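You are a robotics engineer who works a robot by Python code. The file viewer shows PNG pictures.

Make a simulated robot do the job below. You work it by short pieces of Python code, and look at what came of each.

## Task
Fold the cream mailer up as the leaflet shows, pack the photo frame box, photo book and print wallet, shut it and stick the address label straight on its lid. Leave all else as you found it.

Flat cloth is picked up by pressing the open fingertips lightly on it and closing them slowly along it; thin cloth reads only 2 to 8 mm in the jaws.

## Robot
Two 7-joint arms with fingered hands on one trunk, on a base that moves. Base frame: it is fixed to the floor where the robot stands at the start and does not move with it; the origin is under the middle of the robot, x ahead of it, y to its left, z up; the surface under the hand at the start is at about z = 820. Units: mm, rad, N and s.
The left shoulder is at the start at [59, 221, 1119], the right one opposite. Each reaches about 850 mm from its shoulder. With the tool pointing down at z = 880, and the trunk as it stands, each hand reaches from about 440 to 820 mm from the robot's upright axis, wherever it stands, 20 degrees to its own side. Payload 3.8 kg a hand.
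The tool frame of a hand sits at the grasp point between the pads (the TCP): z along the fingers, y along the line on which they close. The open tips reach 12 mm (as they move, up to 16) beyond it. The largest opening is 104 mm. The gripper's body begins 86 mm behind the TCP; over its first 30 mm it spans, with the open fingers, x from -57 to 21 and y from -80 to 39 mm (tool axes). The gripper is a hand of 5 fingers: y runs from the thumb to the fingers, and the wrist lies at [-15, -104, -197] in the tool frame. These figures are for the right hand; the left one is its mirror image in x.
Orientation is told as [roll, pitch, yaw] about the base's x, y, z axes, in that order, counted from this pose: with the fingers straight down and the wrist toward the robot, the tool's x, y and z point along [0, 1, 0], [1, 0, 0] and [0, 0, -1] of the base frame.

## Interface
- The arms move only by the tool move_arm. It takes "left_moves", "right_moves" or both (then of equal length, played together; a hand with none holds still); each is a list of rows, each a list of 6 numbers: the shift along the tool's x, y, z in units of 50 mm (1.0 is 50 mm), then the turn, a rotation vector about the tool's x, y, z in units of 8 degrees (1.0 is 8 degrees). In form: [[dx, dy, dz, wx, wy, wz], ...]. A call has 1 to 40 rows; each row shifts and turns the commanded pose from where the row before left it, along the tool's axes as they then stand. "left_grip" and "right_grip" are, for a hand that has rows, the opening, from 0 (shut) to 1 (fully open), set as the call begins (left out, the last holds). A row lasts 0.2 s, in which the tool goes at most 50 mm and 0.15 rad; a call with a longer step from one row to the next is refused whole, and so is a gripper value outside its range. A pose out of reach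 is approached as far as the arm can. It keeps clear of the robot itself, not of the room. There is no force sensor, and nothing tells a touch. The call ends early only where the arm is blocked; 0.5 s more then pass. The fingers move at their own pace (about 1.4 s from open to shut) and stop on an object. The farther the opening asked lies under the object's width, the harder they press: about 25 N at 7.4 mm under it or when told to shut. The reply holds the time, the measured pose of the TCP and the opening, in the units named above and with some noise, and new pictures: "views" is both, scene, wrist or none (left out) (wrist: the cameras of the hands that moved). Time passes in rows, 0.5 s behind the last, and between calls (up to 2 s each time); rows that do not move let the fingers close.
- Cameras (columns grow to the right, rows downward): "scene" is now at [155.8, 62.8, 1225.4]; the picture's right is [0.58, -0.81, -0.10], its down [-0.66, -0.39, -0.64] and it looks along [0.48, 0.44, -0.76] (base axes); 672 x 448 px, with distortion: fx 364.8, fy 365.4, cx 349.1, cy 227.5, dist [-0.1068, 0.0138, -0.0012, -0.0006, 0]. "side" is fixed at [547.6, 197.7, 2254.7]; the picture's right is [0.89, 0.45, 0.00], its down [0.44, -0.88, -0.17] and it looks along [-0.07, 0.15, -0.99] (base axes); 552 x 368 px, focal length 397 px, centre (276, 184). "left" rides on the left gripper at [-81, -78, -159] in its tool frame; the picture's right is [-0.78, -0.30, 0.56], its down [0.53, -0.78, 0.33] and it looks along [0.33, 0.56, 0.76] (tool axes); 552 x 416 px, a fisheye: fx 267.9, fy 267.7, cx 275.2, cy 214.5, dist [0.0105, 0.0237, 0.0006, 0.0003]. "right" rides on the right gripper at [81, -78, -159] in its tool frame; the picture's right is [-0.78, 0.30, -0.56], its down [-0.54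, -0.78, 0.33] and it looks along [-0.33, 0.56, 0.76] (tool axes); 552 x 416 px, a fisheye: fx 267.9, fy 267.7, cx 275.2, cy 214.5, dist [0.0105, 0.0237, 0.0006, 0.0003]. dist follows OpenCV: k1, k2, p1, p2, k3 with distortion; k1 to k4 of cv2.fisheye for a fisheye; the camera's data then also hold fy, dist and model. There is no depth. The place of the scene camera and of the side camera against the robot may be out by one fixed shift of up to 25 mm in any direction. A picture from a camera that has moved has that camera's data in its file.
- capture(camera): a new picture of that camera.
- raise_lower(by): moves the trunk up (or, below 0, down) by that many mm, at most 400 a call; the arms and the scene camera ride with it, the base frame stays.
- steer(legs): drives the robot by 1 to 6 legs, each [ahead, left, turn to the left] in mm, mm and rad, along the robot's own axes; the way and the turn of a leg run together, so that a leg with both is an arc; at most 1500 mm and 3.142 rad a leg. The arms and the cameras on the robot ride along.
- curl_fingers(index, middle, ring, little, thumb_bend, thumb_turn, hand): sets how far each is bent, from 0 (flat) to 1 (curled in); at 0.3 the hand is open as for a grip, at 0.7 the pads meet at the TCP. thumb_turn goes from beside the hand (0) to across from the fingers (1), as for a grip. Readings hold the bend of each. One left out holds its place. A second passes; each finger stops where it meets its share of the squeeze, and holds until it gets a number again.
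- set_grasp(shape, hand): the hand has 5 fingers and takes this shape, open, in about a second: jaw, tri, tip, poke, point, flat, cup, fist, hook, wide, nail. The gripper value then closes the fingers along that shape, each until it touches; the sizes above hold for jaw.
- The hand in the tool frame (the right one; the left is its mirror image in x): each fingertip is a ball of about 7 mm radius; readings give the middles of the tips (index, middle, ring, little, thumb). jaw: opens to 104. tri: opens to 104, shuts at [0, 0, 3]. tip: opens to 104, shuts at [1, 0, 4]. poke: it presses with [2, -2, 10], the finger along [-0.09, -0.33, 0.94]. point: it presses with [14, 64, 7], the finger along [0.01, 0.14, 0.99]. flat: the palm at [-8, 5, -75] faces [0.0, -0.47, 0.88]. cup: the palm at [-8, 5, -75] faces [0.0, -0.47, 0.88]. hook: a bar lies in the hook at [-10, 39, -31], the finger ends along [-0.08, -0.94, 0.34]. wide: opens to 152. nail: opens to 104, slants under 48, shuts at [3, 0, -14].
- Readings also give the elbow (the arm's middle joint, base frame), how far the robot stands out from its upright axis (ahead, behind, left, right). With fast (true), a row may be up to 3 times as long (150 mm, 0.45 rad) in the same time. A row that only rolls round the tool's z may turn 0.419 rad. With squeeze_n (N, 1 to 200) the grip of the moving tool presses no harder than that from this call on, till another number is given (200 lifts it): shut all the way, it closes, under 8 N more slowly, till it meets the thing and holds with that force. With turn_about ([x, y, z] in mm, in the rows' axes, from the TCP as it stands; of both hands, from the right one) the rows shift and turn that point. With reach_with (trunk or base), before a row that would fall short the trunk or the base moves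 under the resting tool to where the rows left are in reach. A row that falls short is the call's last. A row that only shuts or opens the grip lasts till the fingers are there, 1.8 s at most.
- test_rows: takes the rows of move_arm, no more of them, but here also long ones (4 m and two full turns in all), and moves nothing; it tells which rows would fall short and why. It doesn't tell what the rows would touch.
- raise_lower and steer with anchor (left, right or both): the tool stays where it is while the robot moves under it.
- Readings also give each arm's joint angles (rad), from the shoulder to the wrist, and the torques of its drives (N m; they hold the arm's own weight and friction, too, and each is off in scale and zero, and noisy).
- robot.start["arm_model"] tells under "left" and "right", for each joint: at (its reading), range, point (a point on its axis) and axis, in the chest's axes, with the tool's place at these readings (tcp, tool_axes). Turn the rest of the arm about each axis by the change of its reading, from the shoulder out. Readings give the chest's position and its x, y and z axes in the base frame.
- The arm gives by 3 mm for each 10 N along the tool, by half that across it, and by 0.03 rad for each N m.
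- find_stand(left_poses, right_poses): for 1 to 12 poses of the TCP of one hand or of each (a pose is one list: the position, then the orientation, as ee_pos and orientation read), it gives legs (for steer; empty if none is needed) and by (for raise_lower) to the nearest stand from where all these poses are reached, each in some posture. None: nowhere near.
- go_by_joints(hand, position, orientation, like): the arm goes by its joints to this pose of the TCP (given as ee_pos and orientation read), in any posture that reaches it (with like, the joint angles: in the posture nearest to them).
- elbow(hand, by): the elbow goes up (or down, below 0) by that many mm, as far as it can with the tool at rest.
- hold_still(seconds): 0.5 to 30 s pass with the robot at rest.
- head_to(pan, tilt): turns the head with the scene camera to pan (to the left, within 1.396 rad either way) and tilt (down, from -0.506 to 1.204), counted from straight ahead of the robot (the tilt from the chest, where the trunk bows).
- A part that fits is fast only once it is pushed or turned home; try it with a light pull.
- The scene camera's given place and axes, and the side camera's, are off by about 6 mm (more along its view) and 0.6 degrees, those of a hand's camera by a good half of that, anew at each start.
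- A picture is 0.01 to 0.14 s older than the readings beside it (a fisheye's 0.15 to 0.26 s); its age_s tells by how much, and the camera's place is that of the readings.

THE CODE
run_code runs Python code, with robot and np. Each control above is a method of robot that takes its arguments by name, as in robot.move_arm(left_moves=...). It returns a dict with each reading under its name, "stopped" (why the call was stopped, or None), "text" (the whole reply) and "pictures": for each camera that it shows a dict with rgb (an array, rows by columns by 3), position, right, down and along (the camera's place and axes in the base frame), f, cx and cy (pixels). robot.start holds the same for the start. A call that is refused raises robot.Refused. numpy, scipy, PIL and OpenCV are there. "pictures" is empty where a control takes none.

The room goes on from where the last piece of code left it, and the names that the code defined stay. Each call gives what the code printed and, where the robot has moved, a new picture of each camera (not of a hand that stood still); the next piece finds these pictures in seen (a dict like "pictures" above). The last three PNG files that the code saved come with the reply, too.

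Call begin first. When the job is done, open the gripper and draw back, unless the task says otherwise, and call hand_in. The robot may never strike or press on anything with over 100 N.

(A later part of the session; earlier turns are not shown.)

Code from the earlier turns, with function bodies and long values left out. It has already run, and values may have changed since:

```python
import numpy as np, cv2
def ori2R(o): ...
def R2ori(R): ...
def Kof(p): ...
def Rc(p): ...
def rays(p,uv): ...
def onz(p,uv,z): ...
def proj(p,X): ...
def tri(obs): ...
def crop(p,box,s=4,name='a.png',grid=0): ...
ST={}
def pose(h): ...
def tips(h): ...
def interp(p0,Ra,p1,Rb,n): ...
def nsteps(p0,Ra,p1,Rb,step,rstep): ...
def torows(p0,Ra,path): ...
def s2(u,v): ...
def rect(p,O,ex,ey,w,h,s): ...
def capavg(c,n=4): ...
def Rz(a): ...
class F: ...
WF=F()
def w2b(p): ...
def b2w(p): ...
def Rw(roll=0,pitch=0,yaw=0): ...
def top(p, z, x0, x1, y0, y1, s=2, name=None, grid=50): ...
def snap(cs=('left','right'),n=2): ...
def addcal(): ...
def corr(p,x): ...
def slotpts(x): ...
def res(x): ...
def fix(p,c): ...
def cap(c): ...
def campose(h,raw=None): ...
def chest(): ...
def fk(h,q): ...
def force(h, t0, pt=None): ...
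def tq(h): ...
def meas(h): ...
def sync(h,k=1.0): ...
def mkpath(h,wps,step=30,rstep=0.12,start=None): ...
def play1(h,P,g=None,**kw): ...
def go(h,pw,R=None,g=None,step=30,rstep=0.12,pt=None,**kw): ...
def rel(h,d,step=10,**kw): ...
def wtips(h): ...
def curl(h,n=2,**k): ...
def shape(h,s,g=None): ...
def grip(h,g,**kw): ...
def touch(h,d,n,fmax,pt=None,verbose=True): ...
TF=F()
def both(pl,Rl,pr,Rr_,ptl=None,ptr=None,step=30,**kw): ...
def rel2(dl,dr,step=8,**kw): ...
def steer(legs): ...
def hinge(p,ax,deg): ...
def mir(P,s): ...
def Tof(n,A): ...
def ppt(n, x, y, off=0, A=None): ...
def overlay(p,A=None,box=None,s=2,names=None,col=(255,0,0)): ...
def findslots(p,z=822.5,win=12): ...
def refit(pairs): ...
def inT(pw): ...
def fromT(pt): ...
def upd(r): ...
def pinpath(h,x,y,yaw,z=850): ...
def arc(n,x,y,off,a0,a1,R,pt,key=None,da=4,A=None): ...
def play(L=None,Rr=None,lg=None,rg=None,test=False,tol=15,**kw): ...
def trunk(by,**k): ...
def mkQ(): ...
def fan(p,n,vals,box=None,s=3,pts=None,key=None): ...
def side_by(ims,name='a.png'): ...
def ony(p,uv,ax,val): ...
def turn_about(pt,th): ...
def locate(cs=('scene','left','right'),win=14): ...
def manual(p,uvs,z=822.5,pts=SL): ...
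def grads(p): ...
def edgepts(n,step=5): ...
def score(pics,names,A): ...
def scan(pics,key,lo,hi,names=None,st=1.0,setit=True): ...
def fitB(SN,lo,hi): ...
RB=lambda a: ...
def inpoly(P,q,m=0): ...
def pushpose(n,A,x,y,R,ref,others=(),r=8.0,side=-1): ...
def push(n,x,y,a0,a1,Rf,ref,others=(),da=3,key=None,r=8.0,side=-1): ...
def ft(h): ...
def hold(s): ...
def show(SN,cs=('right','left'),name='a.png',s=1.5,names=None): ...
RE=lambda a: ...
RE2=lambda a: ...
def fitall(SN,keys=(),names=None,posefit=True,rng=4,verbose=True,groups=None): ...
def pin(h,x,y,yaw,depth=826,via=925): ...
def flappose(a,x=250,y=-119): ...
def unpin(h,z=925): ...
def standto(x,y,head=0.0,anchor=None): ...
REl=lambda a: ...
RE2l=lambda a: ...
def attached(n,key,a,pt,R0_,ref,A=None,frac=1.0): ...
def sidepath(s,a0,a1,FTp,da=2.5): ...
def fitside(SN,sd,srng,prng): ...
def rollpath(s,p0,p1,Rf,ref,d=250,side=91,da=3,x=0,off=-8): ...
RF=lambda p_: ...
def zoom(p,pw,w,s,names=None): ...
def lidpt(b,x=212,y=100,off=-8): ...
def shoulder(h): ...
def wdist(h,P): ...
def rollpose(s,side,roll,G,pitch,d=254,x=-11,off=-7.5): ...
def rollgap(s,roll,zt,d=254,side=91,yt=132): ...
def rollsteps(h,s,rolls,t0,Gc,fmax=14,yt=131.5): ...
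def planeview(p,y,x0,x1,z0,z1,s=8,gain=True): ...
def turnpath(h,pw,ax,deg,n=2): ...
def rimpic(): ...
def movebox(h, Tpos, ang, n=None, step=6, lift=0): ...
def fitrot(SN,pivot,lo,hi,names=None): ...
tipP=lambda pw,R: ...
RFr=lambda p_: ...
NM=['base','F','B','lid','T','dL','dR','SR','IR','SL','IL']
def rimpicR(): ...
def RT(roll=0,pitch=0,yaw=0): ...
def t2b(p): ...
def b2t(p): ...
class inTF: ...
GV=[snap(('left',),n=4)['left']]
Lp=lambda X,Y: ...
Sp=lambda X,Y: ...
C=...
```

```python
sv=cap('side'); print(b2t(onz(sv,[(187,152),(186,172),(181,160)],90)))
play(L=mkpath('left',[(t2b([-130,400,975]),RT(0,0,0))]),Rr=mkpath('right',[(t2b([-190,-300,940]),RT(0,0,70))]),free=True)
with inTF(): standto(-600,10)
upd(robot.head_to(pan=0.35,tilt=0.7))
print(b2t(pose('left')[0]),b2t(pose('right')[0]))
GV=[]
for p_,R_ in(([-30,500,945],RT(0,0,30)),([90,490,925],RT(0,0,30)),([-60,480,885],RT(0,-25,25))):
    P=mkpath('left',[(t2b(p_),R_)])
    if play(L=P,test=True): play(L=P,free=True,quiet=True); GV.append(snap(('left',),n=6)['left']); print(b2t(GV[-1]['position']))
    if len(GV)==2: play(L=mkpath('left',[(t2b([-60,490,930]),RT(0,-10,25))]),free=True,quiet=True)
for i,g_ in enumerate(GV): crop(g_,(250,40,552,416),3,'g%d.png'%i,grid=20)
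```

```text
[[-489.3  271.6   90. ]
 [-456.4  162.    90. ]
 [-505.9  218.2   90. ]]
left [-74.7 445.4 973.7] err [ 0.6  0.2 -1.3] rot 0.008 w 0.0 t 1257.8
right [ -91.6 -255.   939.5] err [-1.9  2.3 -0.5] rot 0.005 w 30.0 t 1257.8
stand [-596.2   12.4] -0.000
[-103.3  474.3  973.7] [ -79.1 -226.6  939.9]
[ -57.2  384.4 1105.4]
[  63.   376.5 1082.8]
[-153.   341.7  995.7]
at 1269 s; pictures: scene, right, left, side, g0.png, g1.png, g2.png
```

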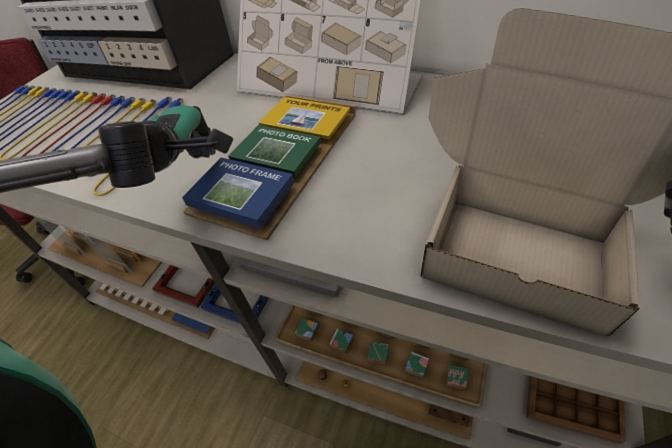

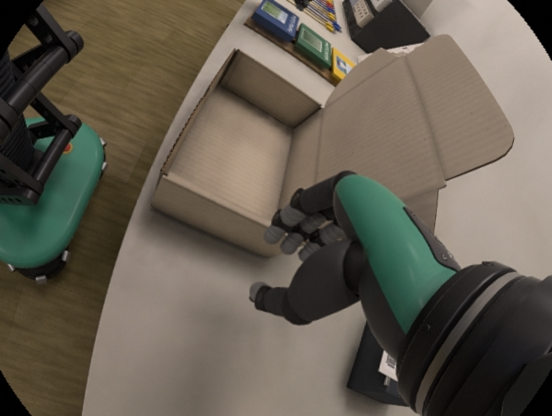

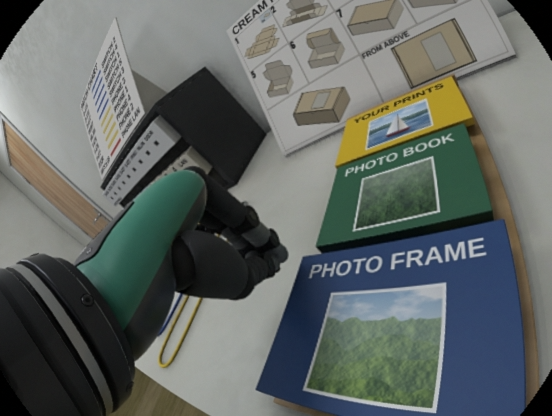

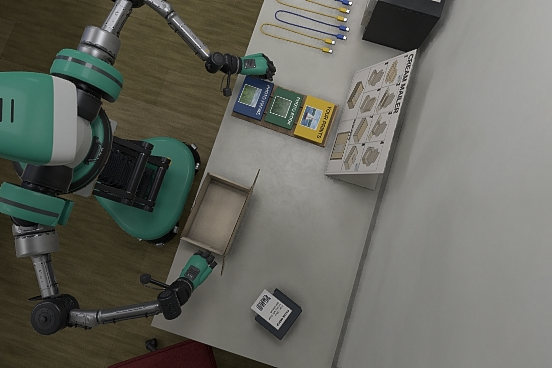

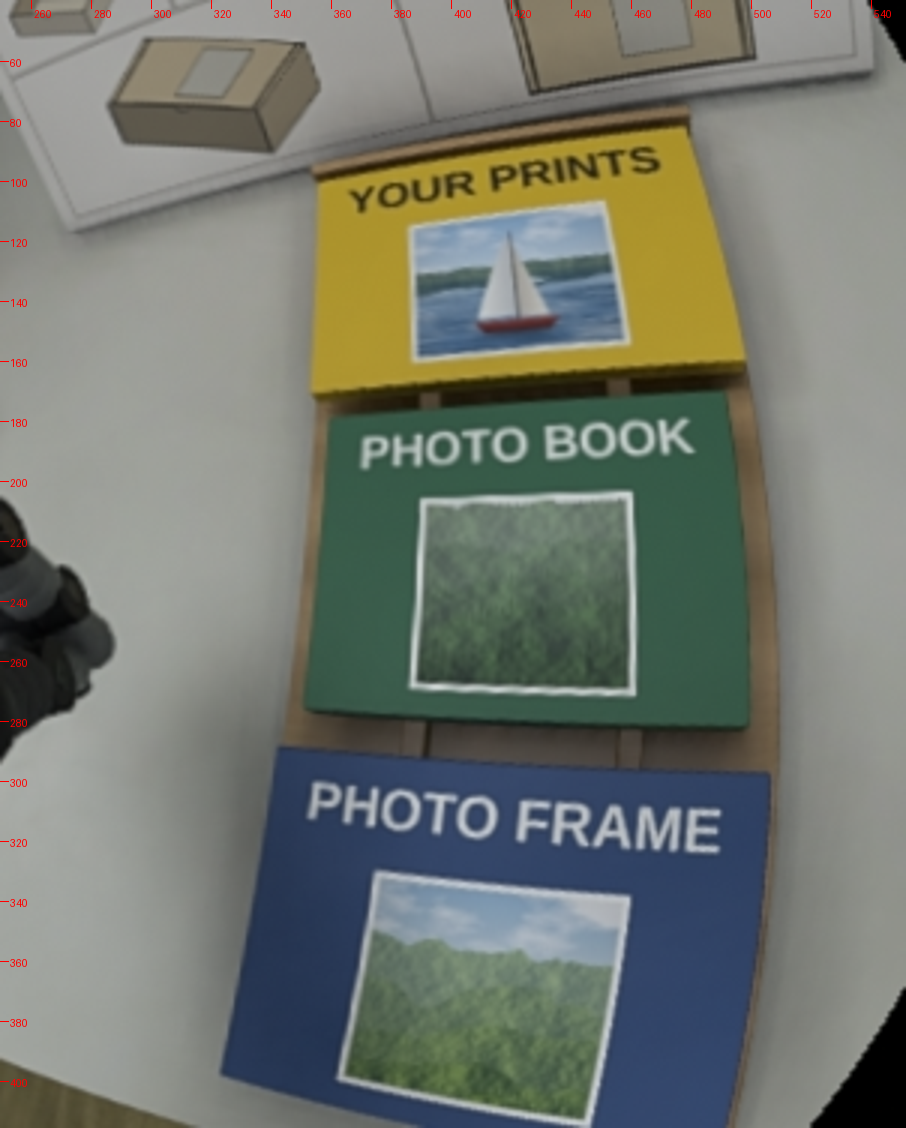

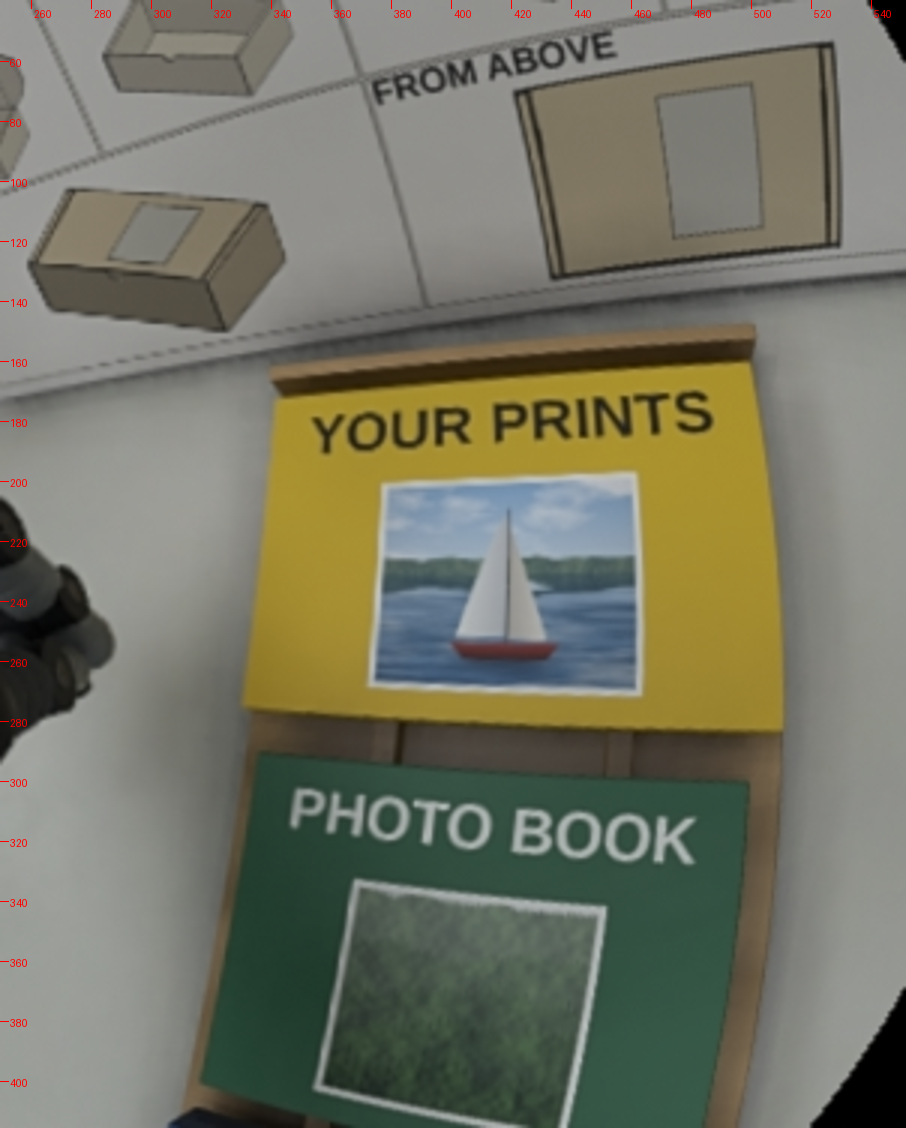

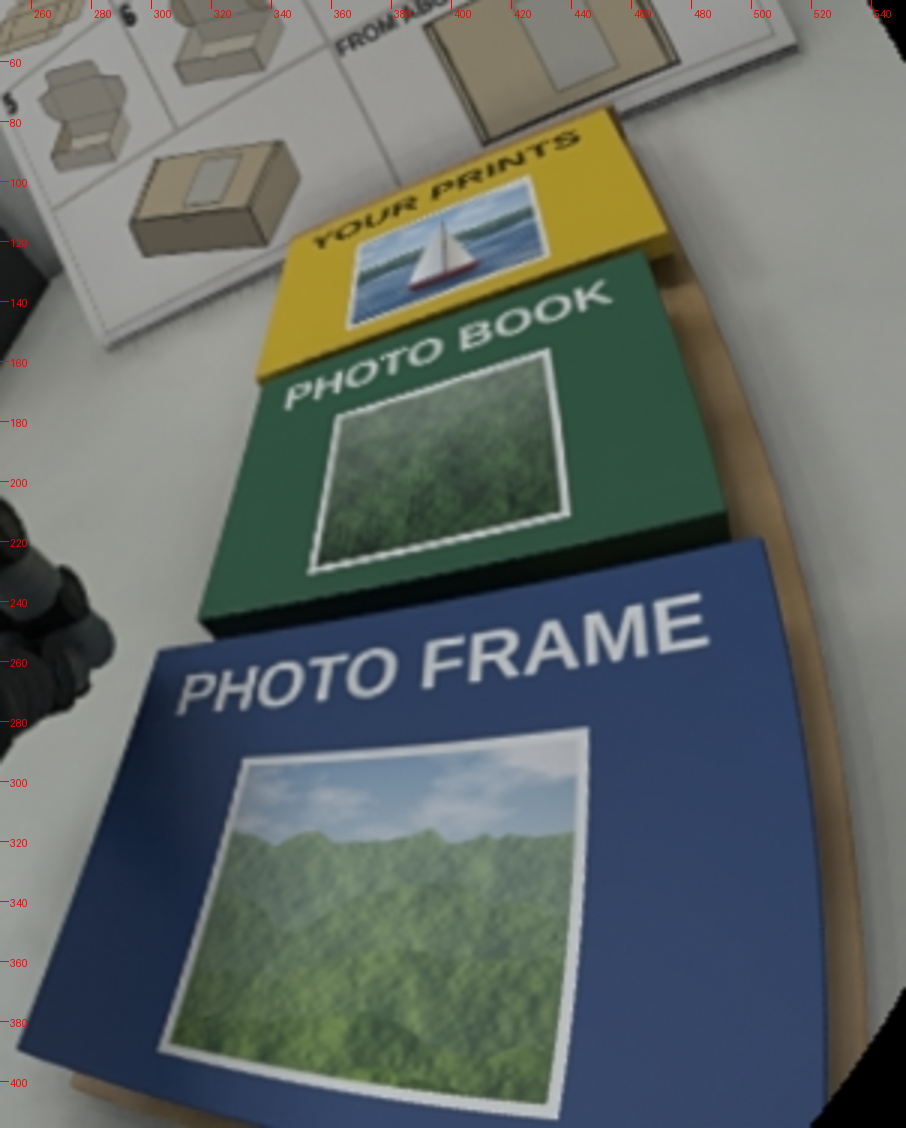

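```python
Gp=lambda X,Y:(X/3-.5+250,Y/3-.5+40)
C={'Y_fl':((317,181),(276,400),(290,243)),'Y_fr':((686,126),(750,361),(610,107)),'Y_nr':((745,359),(782,731),(667,231)),'Y_nl':((311,394),(244,706),(257,378)),
'G_fl':((329,418),(257,753),(261,384)),'G_fr':((726,391),(748,782),(643,251)),'G_nr':((749,724),None,(727,511)),'G_nl':((305,708),(201,1082),(200,619)),
'B_fl':((277,746),(196,1108),(159,651)),'B_fr':((769,773),None,(763,537)),'B_nl':((221,1073),None,(17,1047)),
'stop_l':((312,166),(272,368),None),'stop_r':((688,106),(754,324),(612,103)),
'stopn_l':((313,174),(273,380),None),'stopn_r':((689,114),(755,337),None)}
XG={}
for k,v in C.items():
    X,r_=tri([(GV[i],Gp(*a)) for i,a in enumerate(v) if a]); XG[k]=b2t(X); print(k,XG[k],r_)
from scipy.optimize import brentq
def onx(p,uv,xv):
    d=rays(p,[uv])[0]@Rz(TF.a); o=b2t(p['position']); return o+d*(xv-o[0])/d[0]
print('yellow bottom',onx(GV[2],Gp(669,254),XG['Y_nr'][0]),onx(GV[0],Gp(744,373),XG['Y_nr'][0]))
print('tray edge',b2t(onz(GV[2],[Gp(70,1083)],826)[0]))
```

```text
Y_fl [197.5 469.6 849.5] [0.8, 0.5, 0.4]
Y_fr [192.1 309.5 848.8] [0.2, 1.7, 1.8]
Y_nr [ 84.2 315.3 849.9] [0.4, 1.1, 0.6]
Y_nl [ 91.2 473.3 848.8] [0.5, 0.7, 0.5]
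G_fl [ 76.4 464.8 854.9] [1.0, 0.9, 0.1]
G_fr [ 71.1 325.7 854.3] [0.7, 1.2, 0.5]
G_nr [-32.  329.2 853.4] [0.1, 0.1]
G_nl [-26.7 468.6 853.6] [0.8, 1.2, 0.4]
B_fl [-38.2 474.1 855.2] [2.2, 4.9, 3.2]
B_fr [-46.2 324.6 859.8] [0.4, 0.4]
B_nl [-149.1  478.2  860.1] [0.4, 0.4]
stop_l [212.7 473.1 845.7] [0.4, 0.4]
stop_r [207.3 304.9 844.2] [0.6, 0.7, 0.1]
stopn_l [208.  472.8 845.1] [0.3, 0.3]
stopn_r [203.  305.7 843.7] [0.6, 0.6]
yellow bottom [ 84.2 316.3 841.8] [ 84.2 313.9 840.7]
tray edge [-153.9  490.4  826. ]
at 1269 s; pictures: none, as the robot has not moved
```

```python
RG=RT(0,0,-2.1)
play(L=mkpath('left',[(t2b([-70,480,935]),RT(0,-5,15),15),(t2b([-100,397,935]),RG)]),free=True)
shape('left','wide'); hold(2)
for g in (1.0,0.86,0.8,0.72):
    grip('left',g); hold(1); print(g,ST['left_width'],ST['left_bend'],ft('left').ravel())
grip('left',0.8); hold(1)
SN=snap(('left','scene'),n=3); crop(SN['scene'],(120,0,420,260),4,'a.png')
```

```text
left [-43.8 443.7 937.6] err [ 1.4 -0.5  2.6] rot 0.007 w 0.0 t 1272.9
1.0 151.7 [0.14, 0.16, 0.13, 0.0, 0.0, 1.0] [ -6.3  81.6 -13.4  11.   82.5 -13.   27.3  84.2 -17.6  44.5  75.9 -35.4  -0.2 -83.  -15.2]
0.86 129.3 [0.22, 0.23, 0.21, 0.13, 0.0, 1.0] [ -5.7  72.1  -5.5  10.8  73.4  -4.1  26.3  73.2  -7.6  44.6  68.6 -28.7   0.1 -72.3  -5.8]
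0.8 122.3 [0.26, 0.25, 0.24, 0.2, 0.0, 0.98] [ -6.3  66.8  -2.6  11.2  67.4  -2.1  27.   68.2  -5.4  44.   65.4 -26.8   0.1 -68.2  -4.3]
0.72 109.0 [0.3, 0.29, 0.28, 0.27, 0.37, 0.97] [ -6.1  61.2   0.6  11.2  60.7   2.9  27.4  61.9  -0.7  42.2  59.5 -20.9  -0.2 -62.2   0.4]
at 1287 s; pictures: scene, left, side, a.png
```

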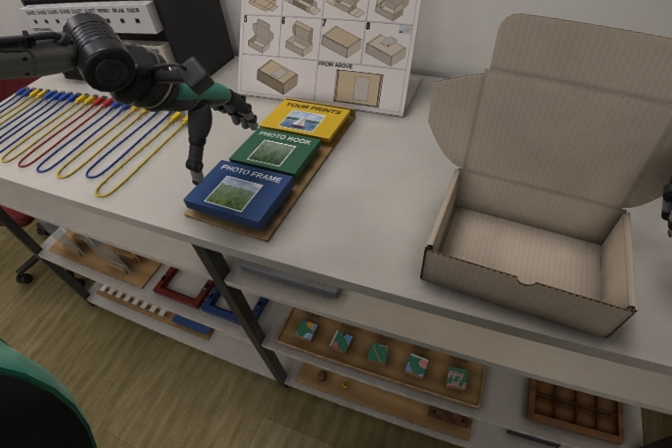

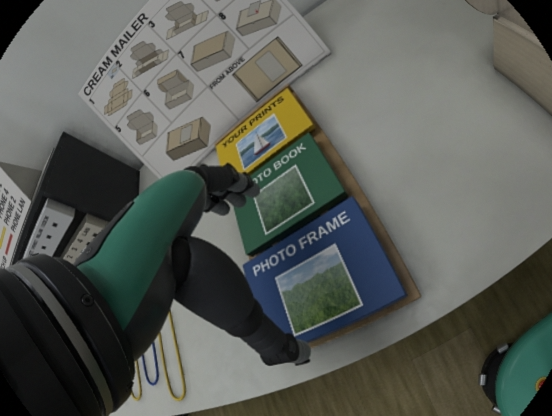

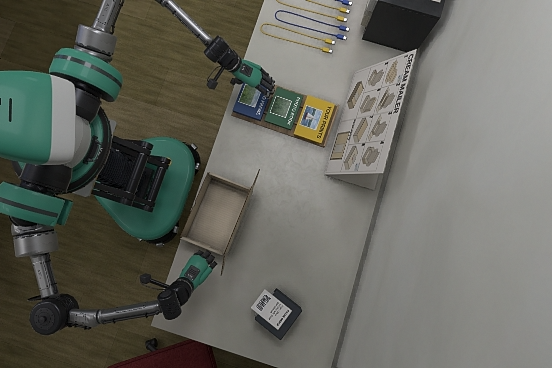

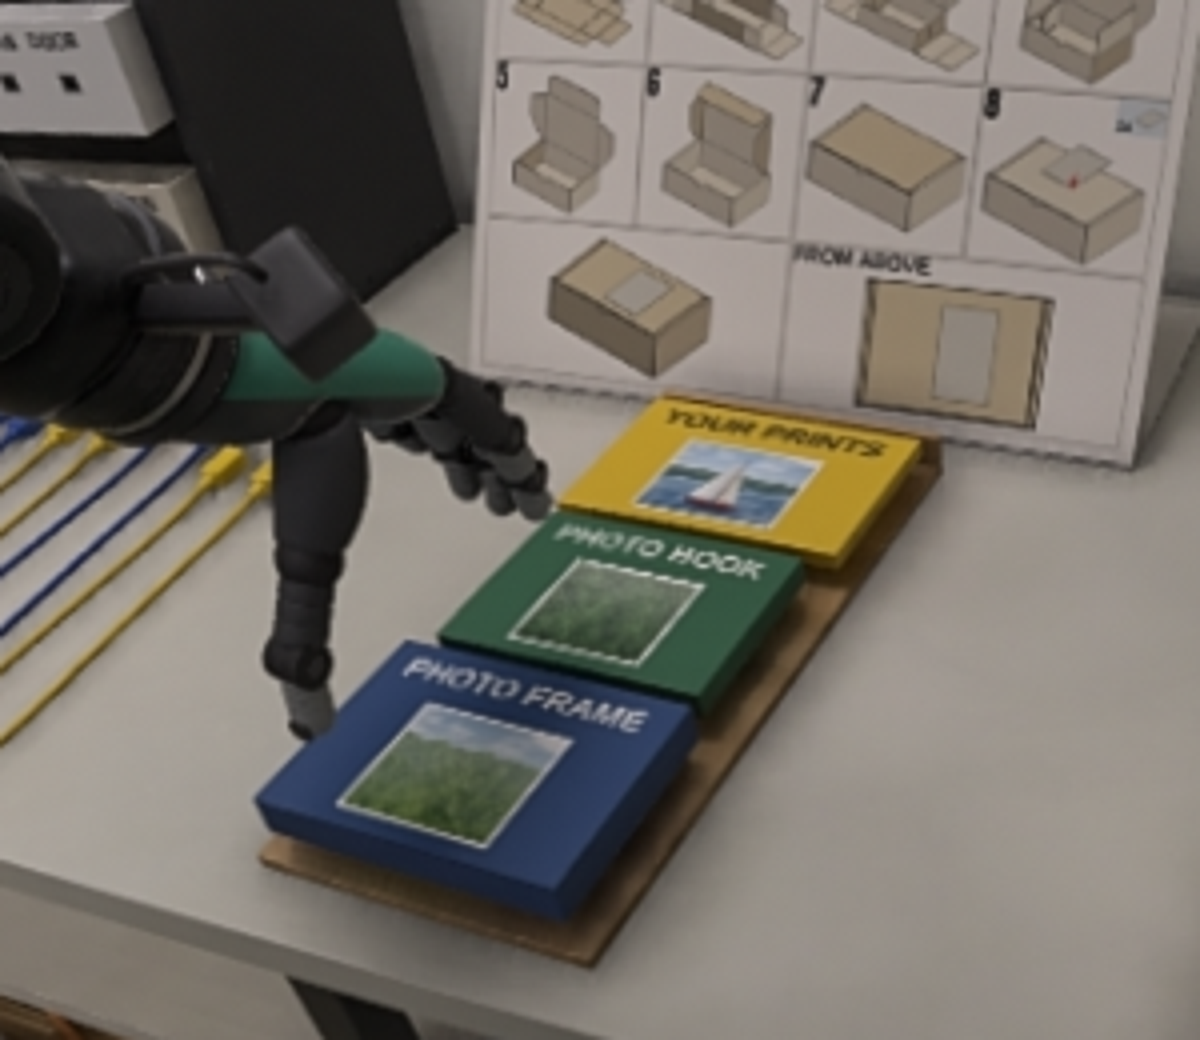

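```python
with inTF():
    go('left',[-104,396.5,880],RG,step=15,free=True,quiet=True); go('left',[-104,396.5,868],RG,step=6,free=True); t2=tq('left'); print(wtips('left'))
    for z in (861,856):
        go('left',[-104,396.5,z],step=4,quiet=True); print(z,force('left',t2),wtips('left')[1])
    go('left',[-111,396.8,855],step=3,quiet=True); print(force('left',t2),wtips('left')[1])
    go('left',[-111,396.8,849],step=3,quiet=True); print(force('left',t2),wtips('left')[[0,1,2,4]])
SN=snap(('left','scene'),n=3); side_by([crop(SN['scene'],(150,80,350,260),4,None),crop(SN['left'],(180,60,480,416),2.2,None)],'a.png')
```

```text
left [-104.8  395.8  867.9] err [-0.8 -0.7 -0.1] rot 0.005 w 121.6 t 1288.8
[[ -37.7  387.2  870.2]
 [ -36.4  403.3  868.9]
 [ -36.1  420.2  873.6]
 [ -36.7  435.8  892.4]
 [-172.9  399.1  871.6]]
861 [ 0.5 -0.1 -1.7] [-34.7 404.5 861.9]
856 [ 0.2 -0.5 -3.6] [-34.2 405.3 858.3]
[-0.2 -0.2 -2.2] [-42.9 403.4 855.4]
[-1.9 -0.6 -1.1] [[ -43.4  388.3  848.9]
 [ -42.5  404.6  848.3]
 [ -42.3  421.5  852.9]
 [-179.1  400.   850.4]]
at 1292 s; pictures: scene, left, side, a.png
```

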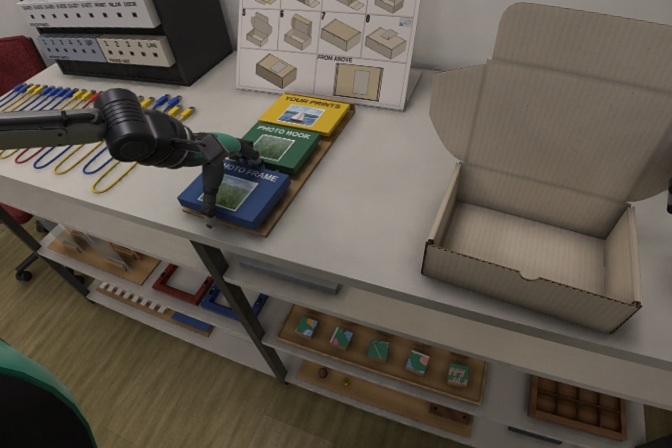

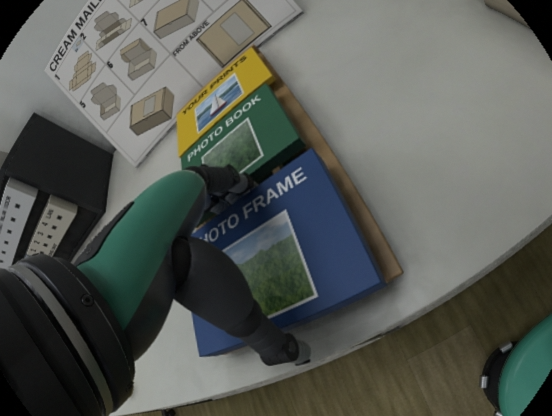

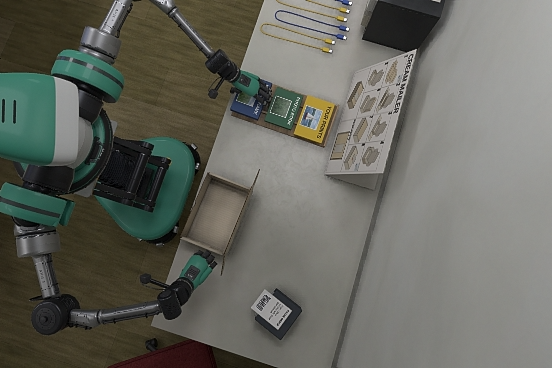

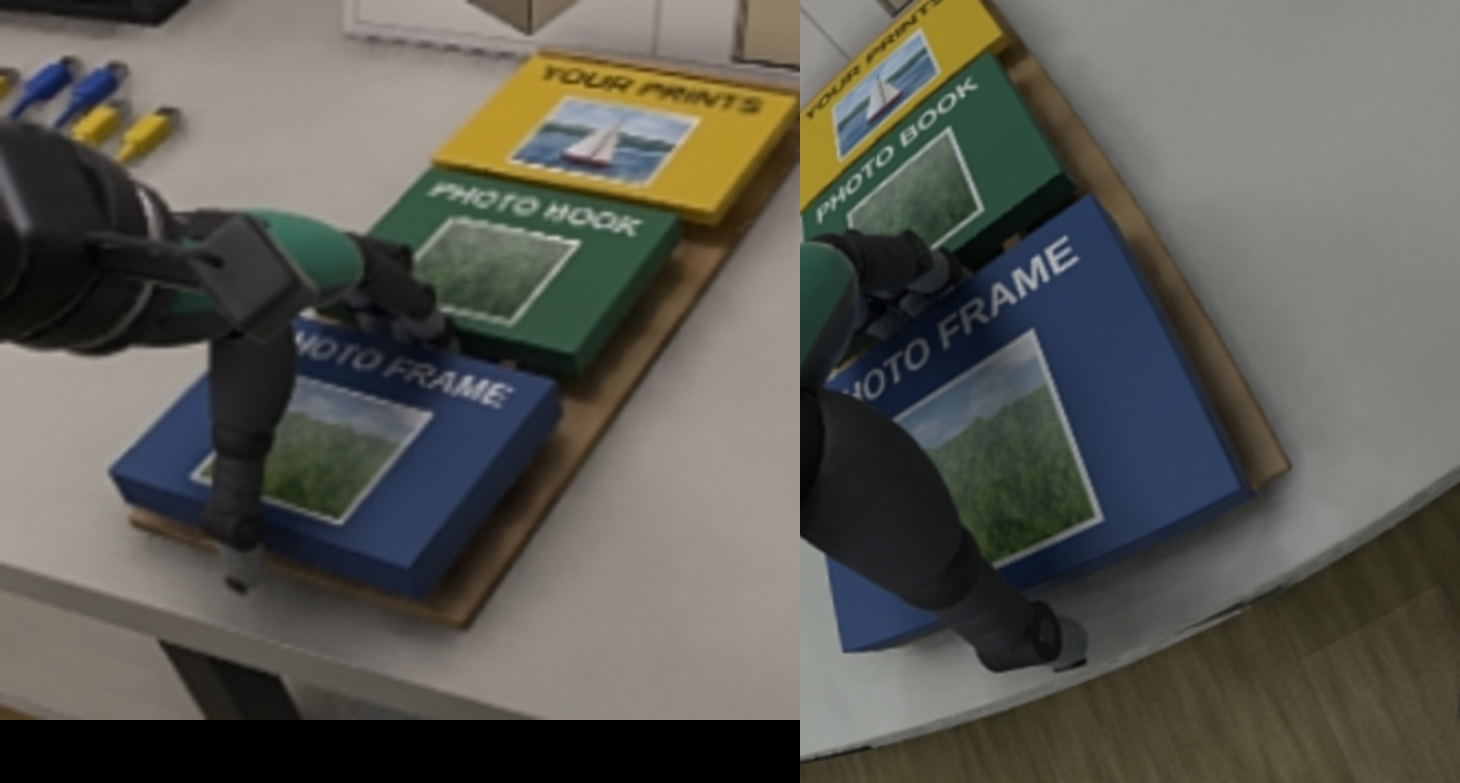

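```python
with inTF():
    go('left',[-108,396.8,851.5],step=3,quiet=True)
    grip('left',0.6,squeeze_n=20); hold(1); print(ST['left_width'],ft('left').ravel(),force('left',t2))
    go('left',[-110,396.8,872],step=5,quiet=True); hold(0.5); print(ST['left_width'],force('left',t2))
SN=snap(('left','scene'),n=3); side_by([crop(SN['scene'],(150,80,350,260),4,None),crop(SN['left'],(180,60,480,416),2.2,None)],'a.png')
```

```text
99.1 [ -6.2  62.4   0.4  11.3  59.1   3.4  27.2  59.5  -0.3  43.2  54.8 -18.1  -0.3 -62.1   0.5] [ 1.1 -1.2 -6.3]
99.0 [-1.1 -0.3  1.3]
at 1298 s; pictures: scene, left, side, a.png
```

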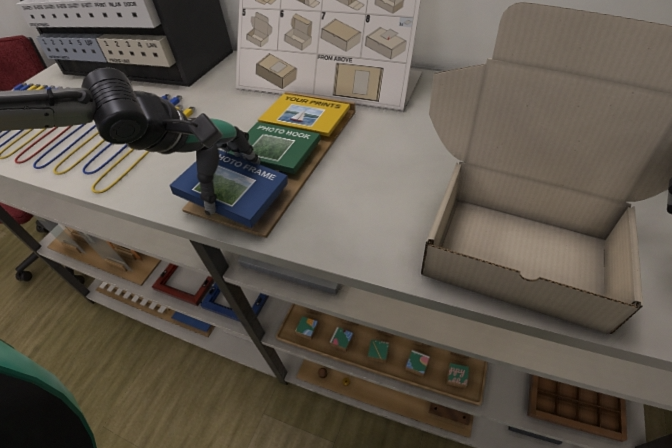

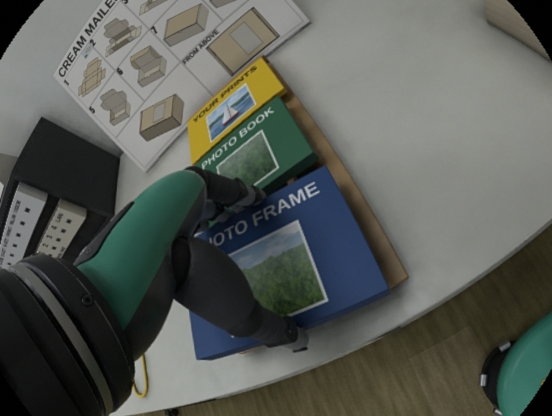

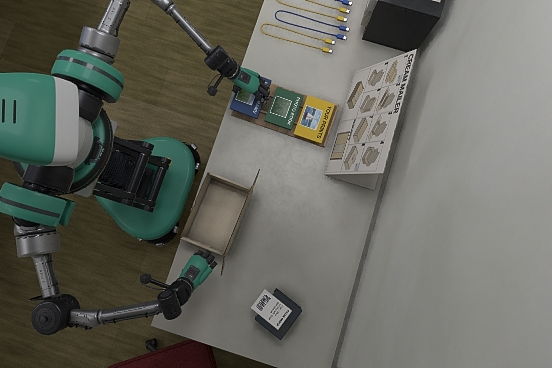

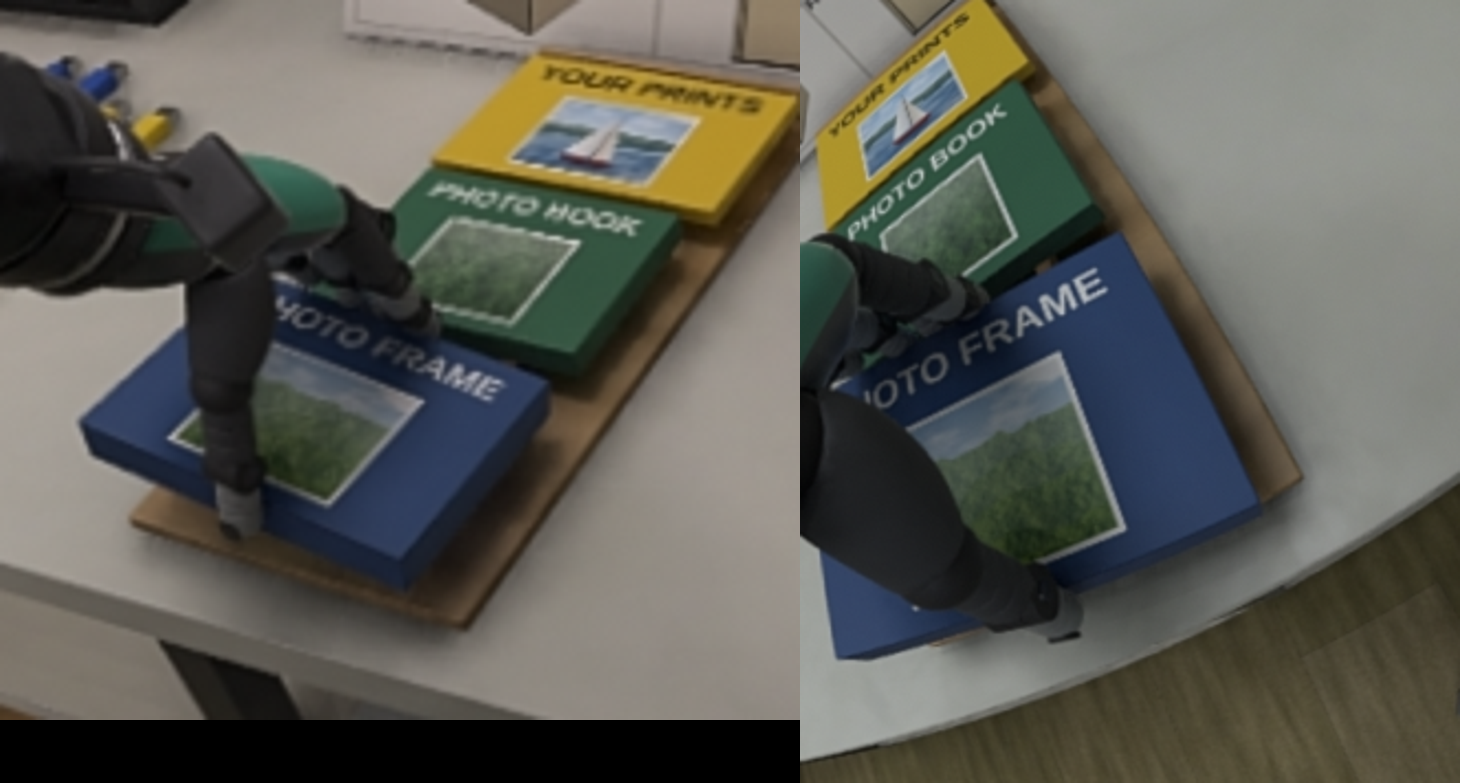

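```python
P=mkpath('left',[(t2b([-112,396.8,935]),RG,12),(w2b([-25,200,938]),Rw(0,0,0),22),(w2b([-22,-4,938]),None,20)])
print(wdist('left',P)[[0,-1]]); play(L=P,free=True)
SN=snap(('left','right','scene'),n=3)
fitall(SN,['F','B','lid'],names=NM,posefit=True,rng=6)
side_by([overlay(SN[c],s=1.5,names=NM) for c in ('left','right')],'a.png'); print(ST['left_width'],wtips('left'))
```

```text
[377.4 423.9]
left [-22.2  -3.  937.5] err [-0.2  1.  -0.5] rot 0.006 w 98.6 t 1306.2
fit 1.31->1.35 d [-0.2 -1.2] -0.005 {'F': 84.5, 'B': 84.0, 'lid': 2.3} T [-84.1 -50.4] -0.070
98.3 [[ 37.9  -7.2 935.4]
 [ 38.1   9.  933. ]
 [ 38.2  23.9 936.6]
 [ 32.7  41.4 955.5]
 [-82.3  -1.8 935.8]]
at 1307 s; pictures: scene, left, side, a.png
```

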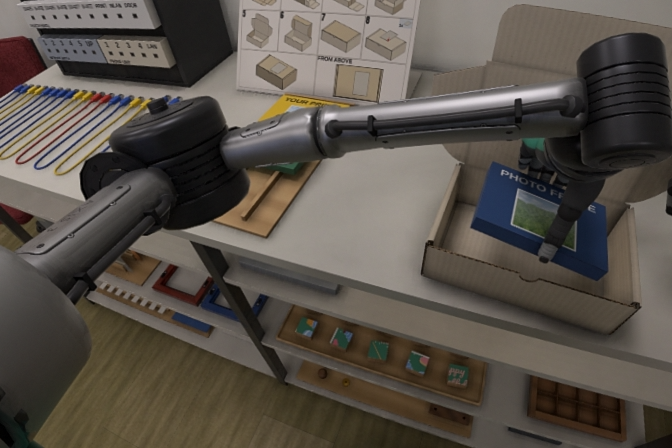

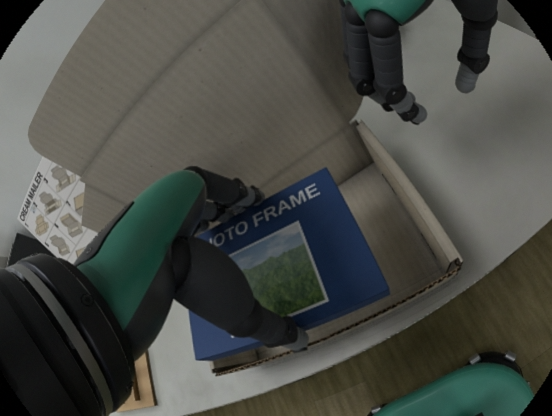

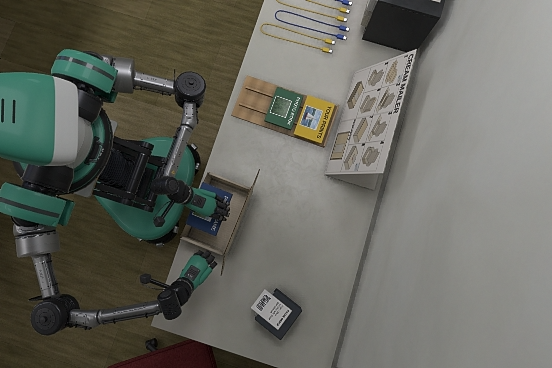

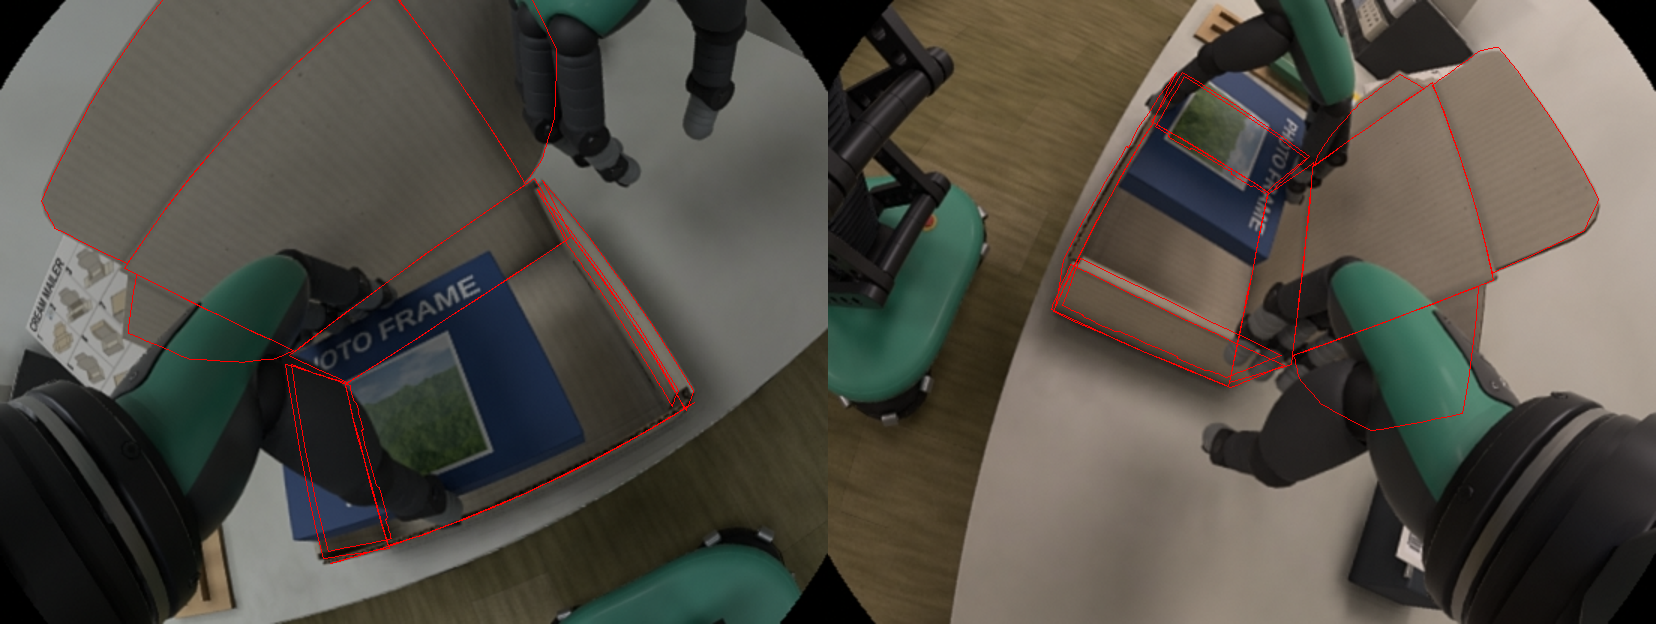

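```python
def lowerin(h,x,y,zs,fmax=7):
    go(h,[x,y,930],Rw(0,0,0),step=8,free=True,quiet=True); go(h,[x,y,zs[0]],step=12,free=True,quiet=True); t=tq(h)
    for z in zs[1:]:
        go(h,[x,y,z],step=5,quiet=True); f_=force(h,t); print(z,f_,b2w(pose(h)[0]))
        if np.linalg.norm(f_)>fmax: break
lowerin('left',-1.5,-4,[905,885,865,850,842,837,834])
SN=snap(('left','right','scene'),n=3)
side_by([overlay(SN[c],s=1.5,names=['base','F','B']) for c in ('left','right')],'a.png'); print(ST['left_width'],wtips('left'))
```

```text
885 [ 0.1 -0.1 -0.2] [ -2.4  -3.6 885.1]
865 [-0.6  0.4  0.7] [ -0.9  -3.9 864.8]
850 [-1.  -0.3 -0.9] [  0.1  -3.5 850.3]
842 [-1.6 -0.2 -1.5] [ -1.3  -3.9 842.8]
837 [-3.1 -0.6 -5.9] [ -0.7  -3.  841.5]
834 [ -0.9  -1.6 -11.7] [ -0.7  -4.1 840.4]
98.5 [[ 61.1  -9.6 840.7]
 [ 59.8   6.4 837.8]
 [ 59.1  24.7 841. ]
 [ 53.4  39.1 859.7]
 [-60.2  -2.9 838.2]]
at 1314 s; pictures: scene, left, side, a.png
```

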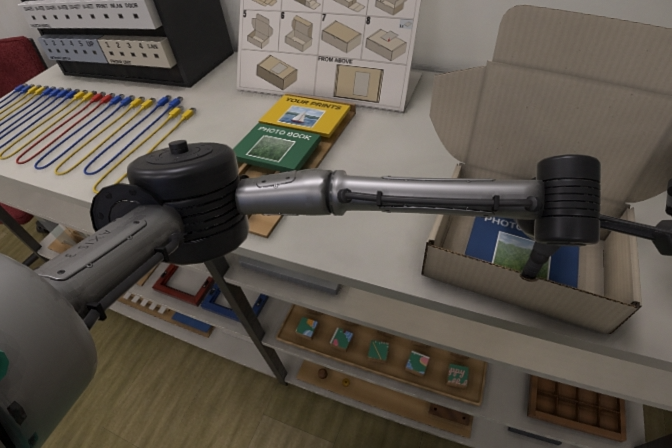

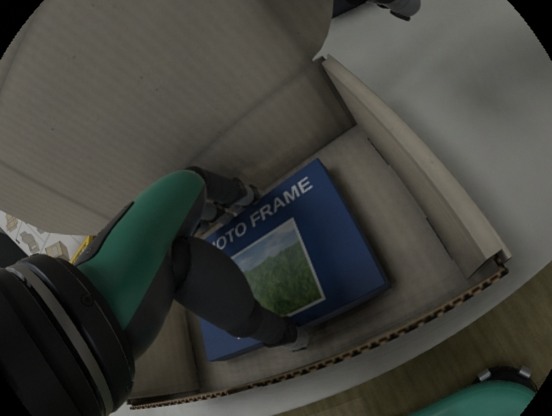

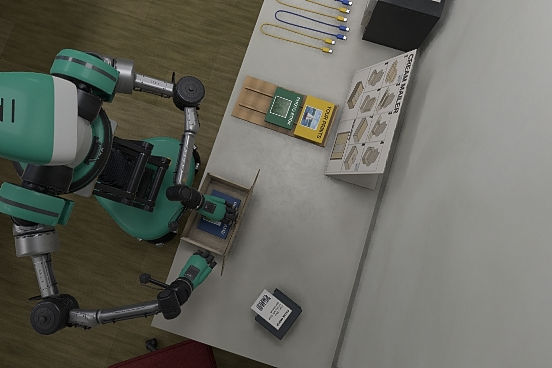

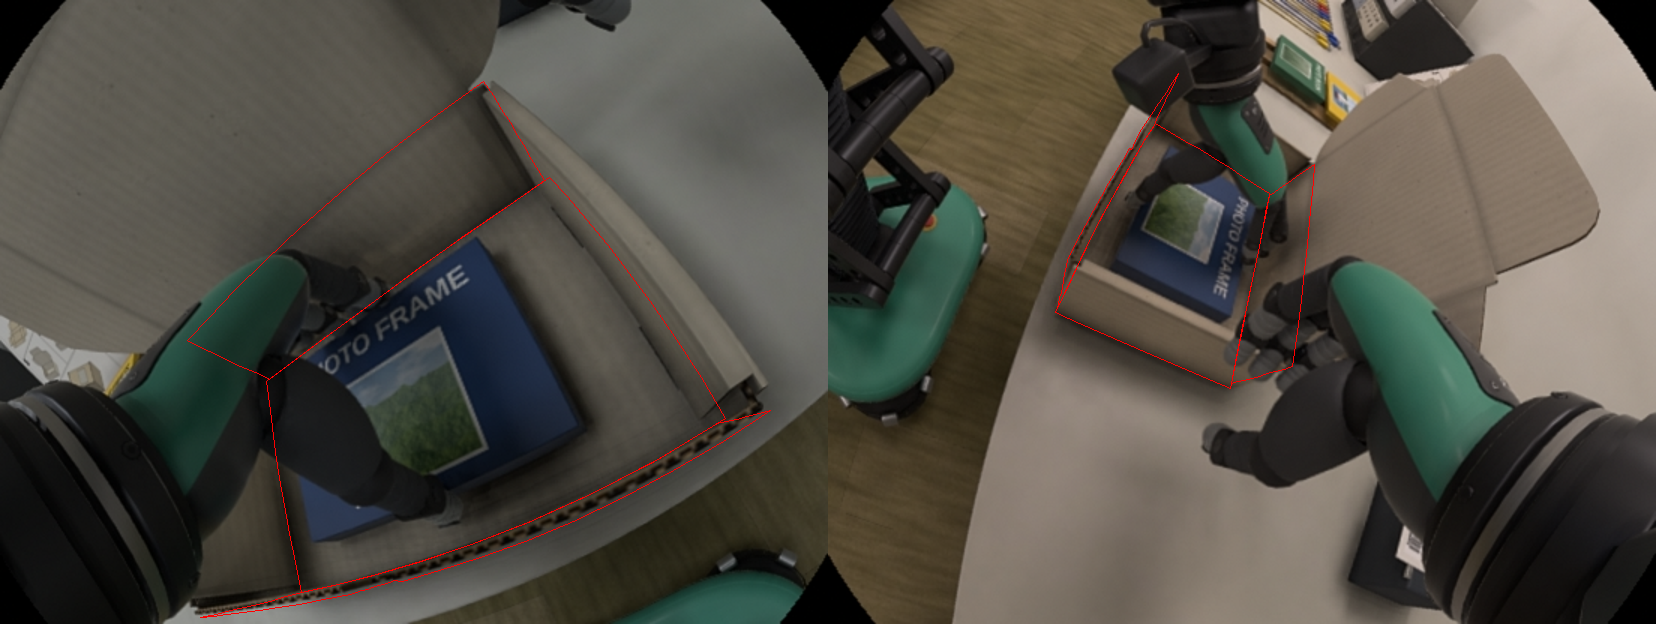

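```python
go('left',[-1,-4,839],step=3,quiet=True)
grip('left',0.775,squeeze_n=200); hold(1); print(ST['left_width'])
play(L=mkpath('left',[(w2b([-2,-4,870]),None,8),(w2b([-5,-4,915]),None,12),(w2b([-25,-4,935]),None,12),(w2b([-25,200,938]),None),(t2b([-20,392,925]),RG)]),free=True)
grip('left',0.8); hold(0.5)
SN=snap(('left','right','scene'),n=3)
with inTF(): top(SN['left'],854,-70,130,300,500,4,'a.png',grid=20)
```

```text
118.1
left [ 36.2 443.9 926.1] err [ 3.2 -1.9  1.1] rot 0.009 w 118.1 t 1323.8
at 1325 s; pictures: scene, left, side, a.png
```

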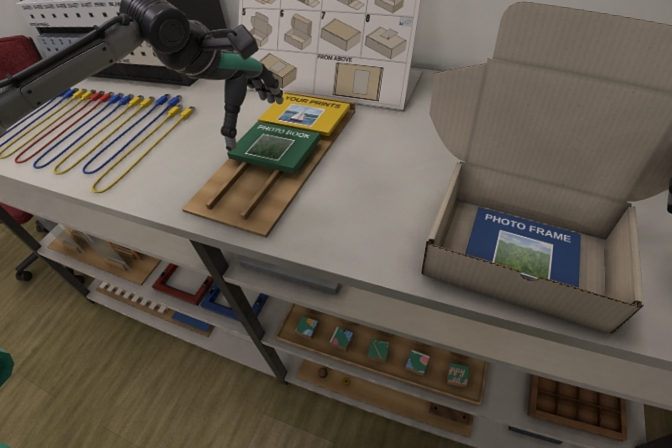

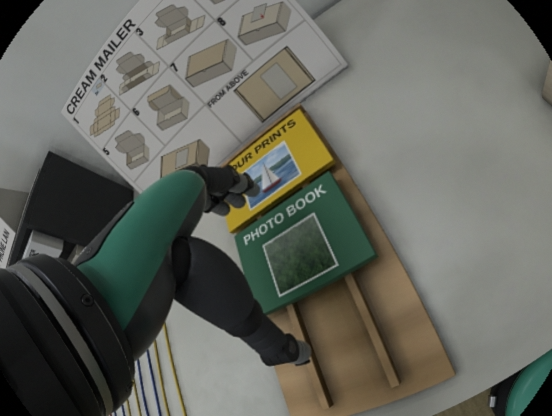

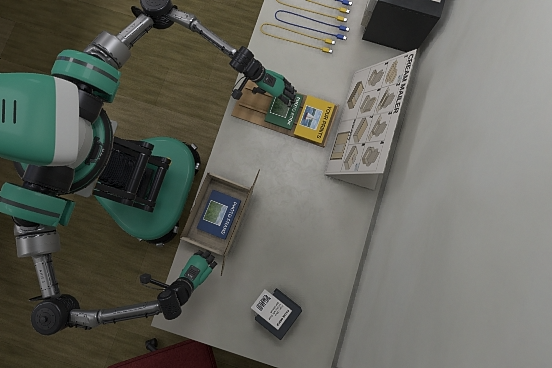

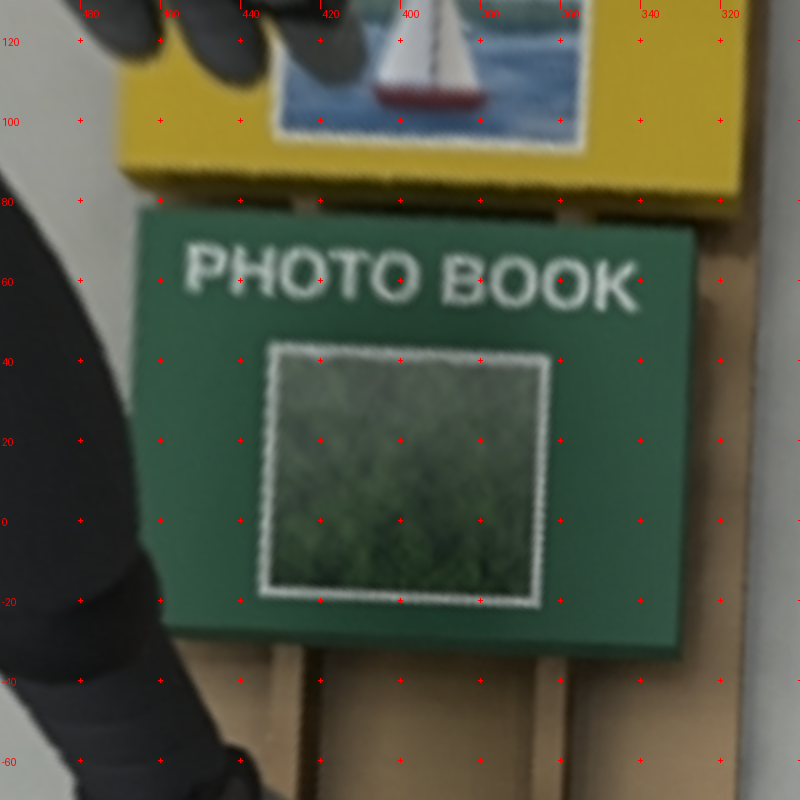

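```python
def pickgood(xgap,y,ztop,half,g,pull,zfin,sq=15):
    with inTF():
        grip('left',g); hold(0.5); T_=ft('left'); fy=T_[:2,1].mean(); fz=T_[1,2]; print('tips',fy,fz)
        x=xgap-fy
        go('left',[x,y,ztop+25],RG,step=15,free=True,quiet=True); go('left',[x,y,ztop+10],RG,step=6,free=True,quiet=True); t=tq('left'); print(wtips('left')[:2].ravel())
        for z in (ztop+3+fz,ztop-3+fz):
            go('left',[x,y,z],step=4,quiet=True); print(z,force('left',t),wtips('left')[1])
        go('left',[x-pull,y+pull*0.037,ztop-3+fz],step=3,quiet=True); print(force('left',t),wtips('left')[1])
        go('left',[x-pull,y+pull*0.037,zfin],step=3,quiet=True); print(force('left',t),wtips('left')[[0,1,2,4]].ravel())
        xc=xgap-pull-7-half
        go('left',[xc,y+pull*0.037,zfin],step=3,quiet=True)
        grip('left',0.55,squeeze_n=sq); hold(1); print(ST['left_width'],wtips('left')[[0,1,2,4]].ravel(),force('left',t))
        go('left',[xc,y+pull*0.037,868],step=4,quiet=True); hold(0.5); print(ST['left_width'],force('left',t))
pickgood(82,389,854,52,0.77,20,844.5)
SN=snap(('left','scene'),n=3); side_by([crop(SN['scene'],(170,60,370,240),4,None),crop(SN['left'],(180,60,480,416),2.2,None)],'a.png')
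```

```text
tips 65.30000000000001 0.2
[ 79.9 380.9 865.2  82.3 396.7 864. ]
857.2 [-0.5 -0.1  0.5] [ 84.2 397.3 857.5]
851.2 [-1.5 -0.1  0.4] [ 82.5 398.4 851.4]
[-1.7  0.4  0.6] [ 62.6 399.  851. ]
[-2.3  0.2  0.5] [ 61.5 380.9 846.7  62.2 398.4 845.7  63.4 415.4 849.9 -70.  393.5 847.3]
97.9 [ 63.5 382.1 844.5  62.2 399.6 842.1  62.1 415.7 847.4 -57.1 392.4 844.8] [-1.7  0.5 -2. ]
97.5 [-0.4  0.1  1.5]
at 1339 s; pictures: scene, left, side, a.png
```

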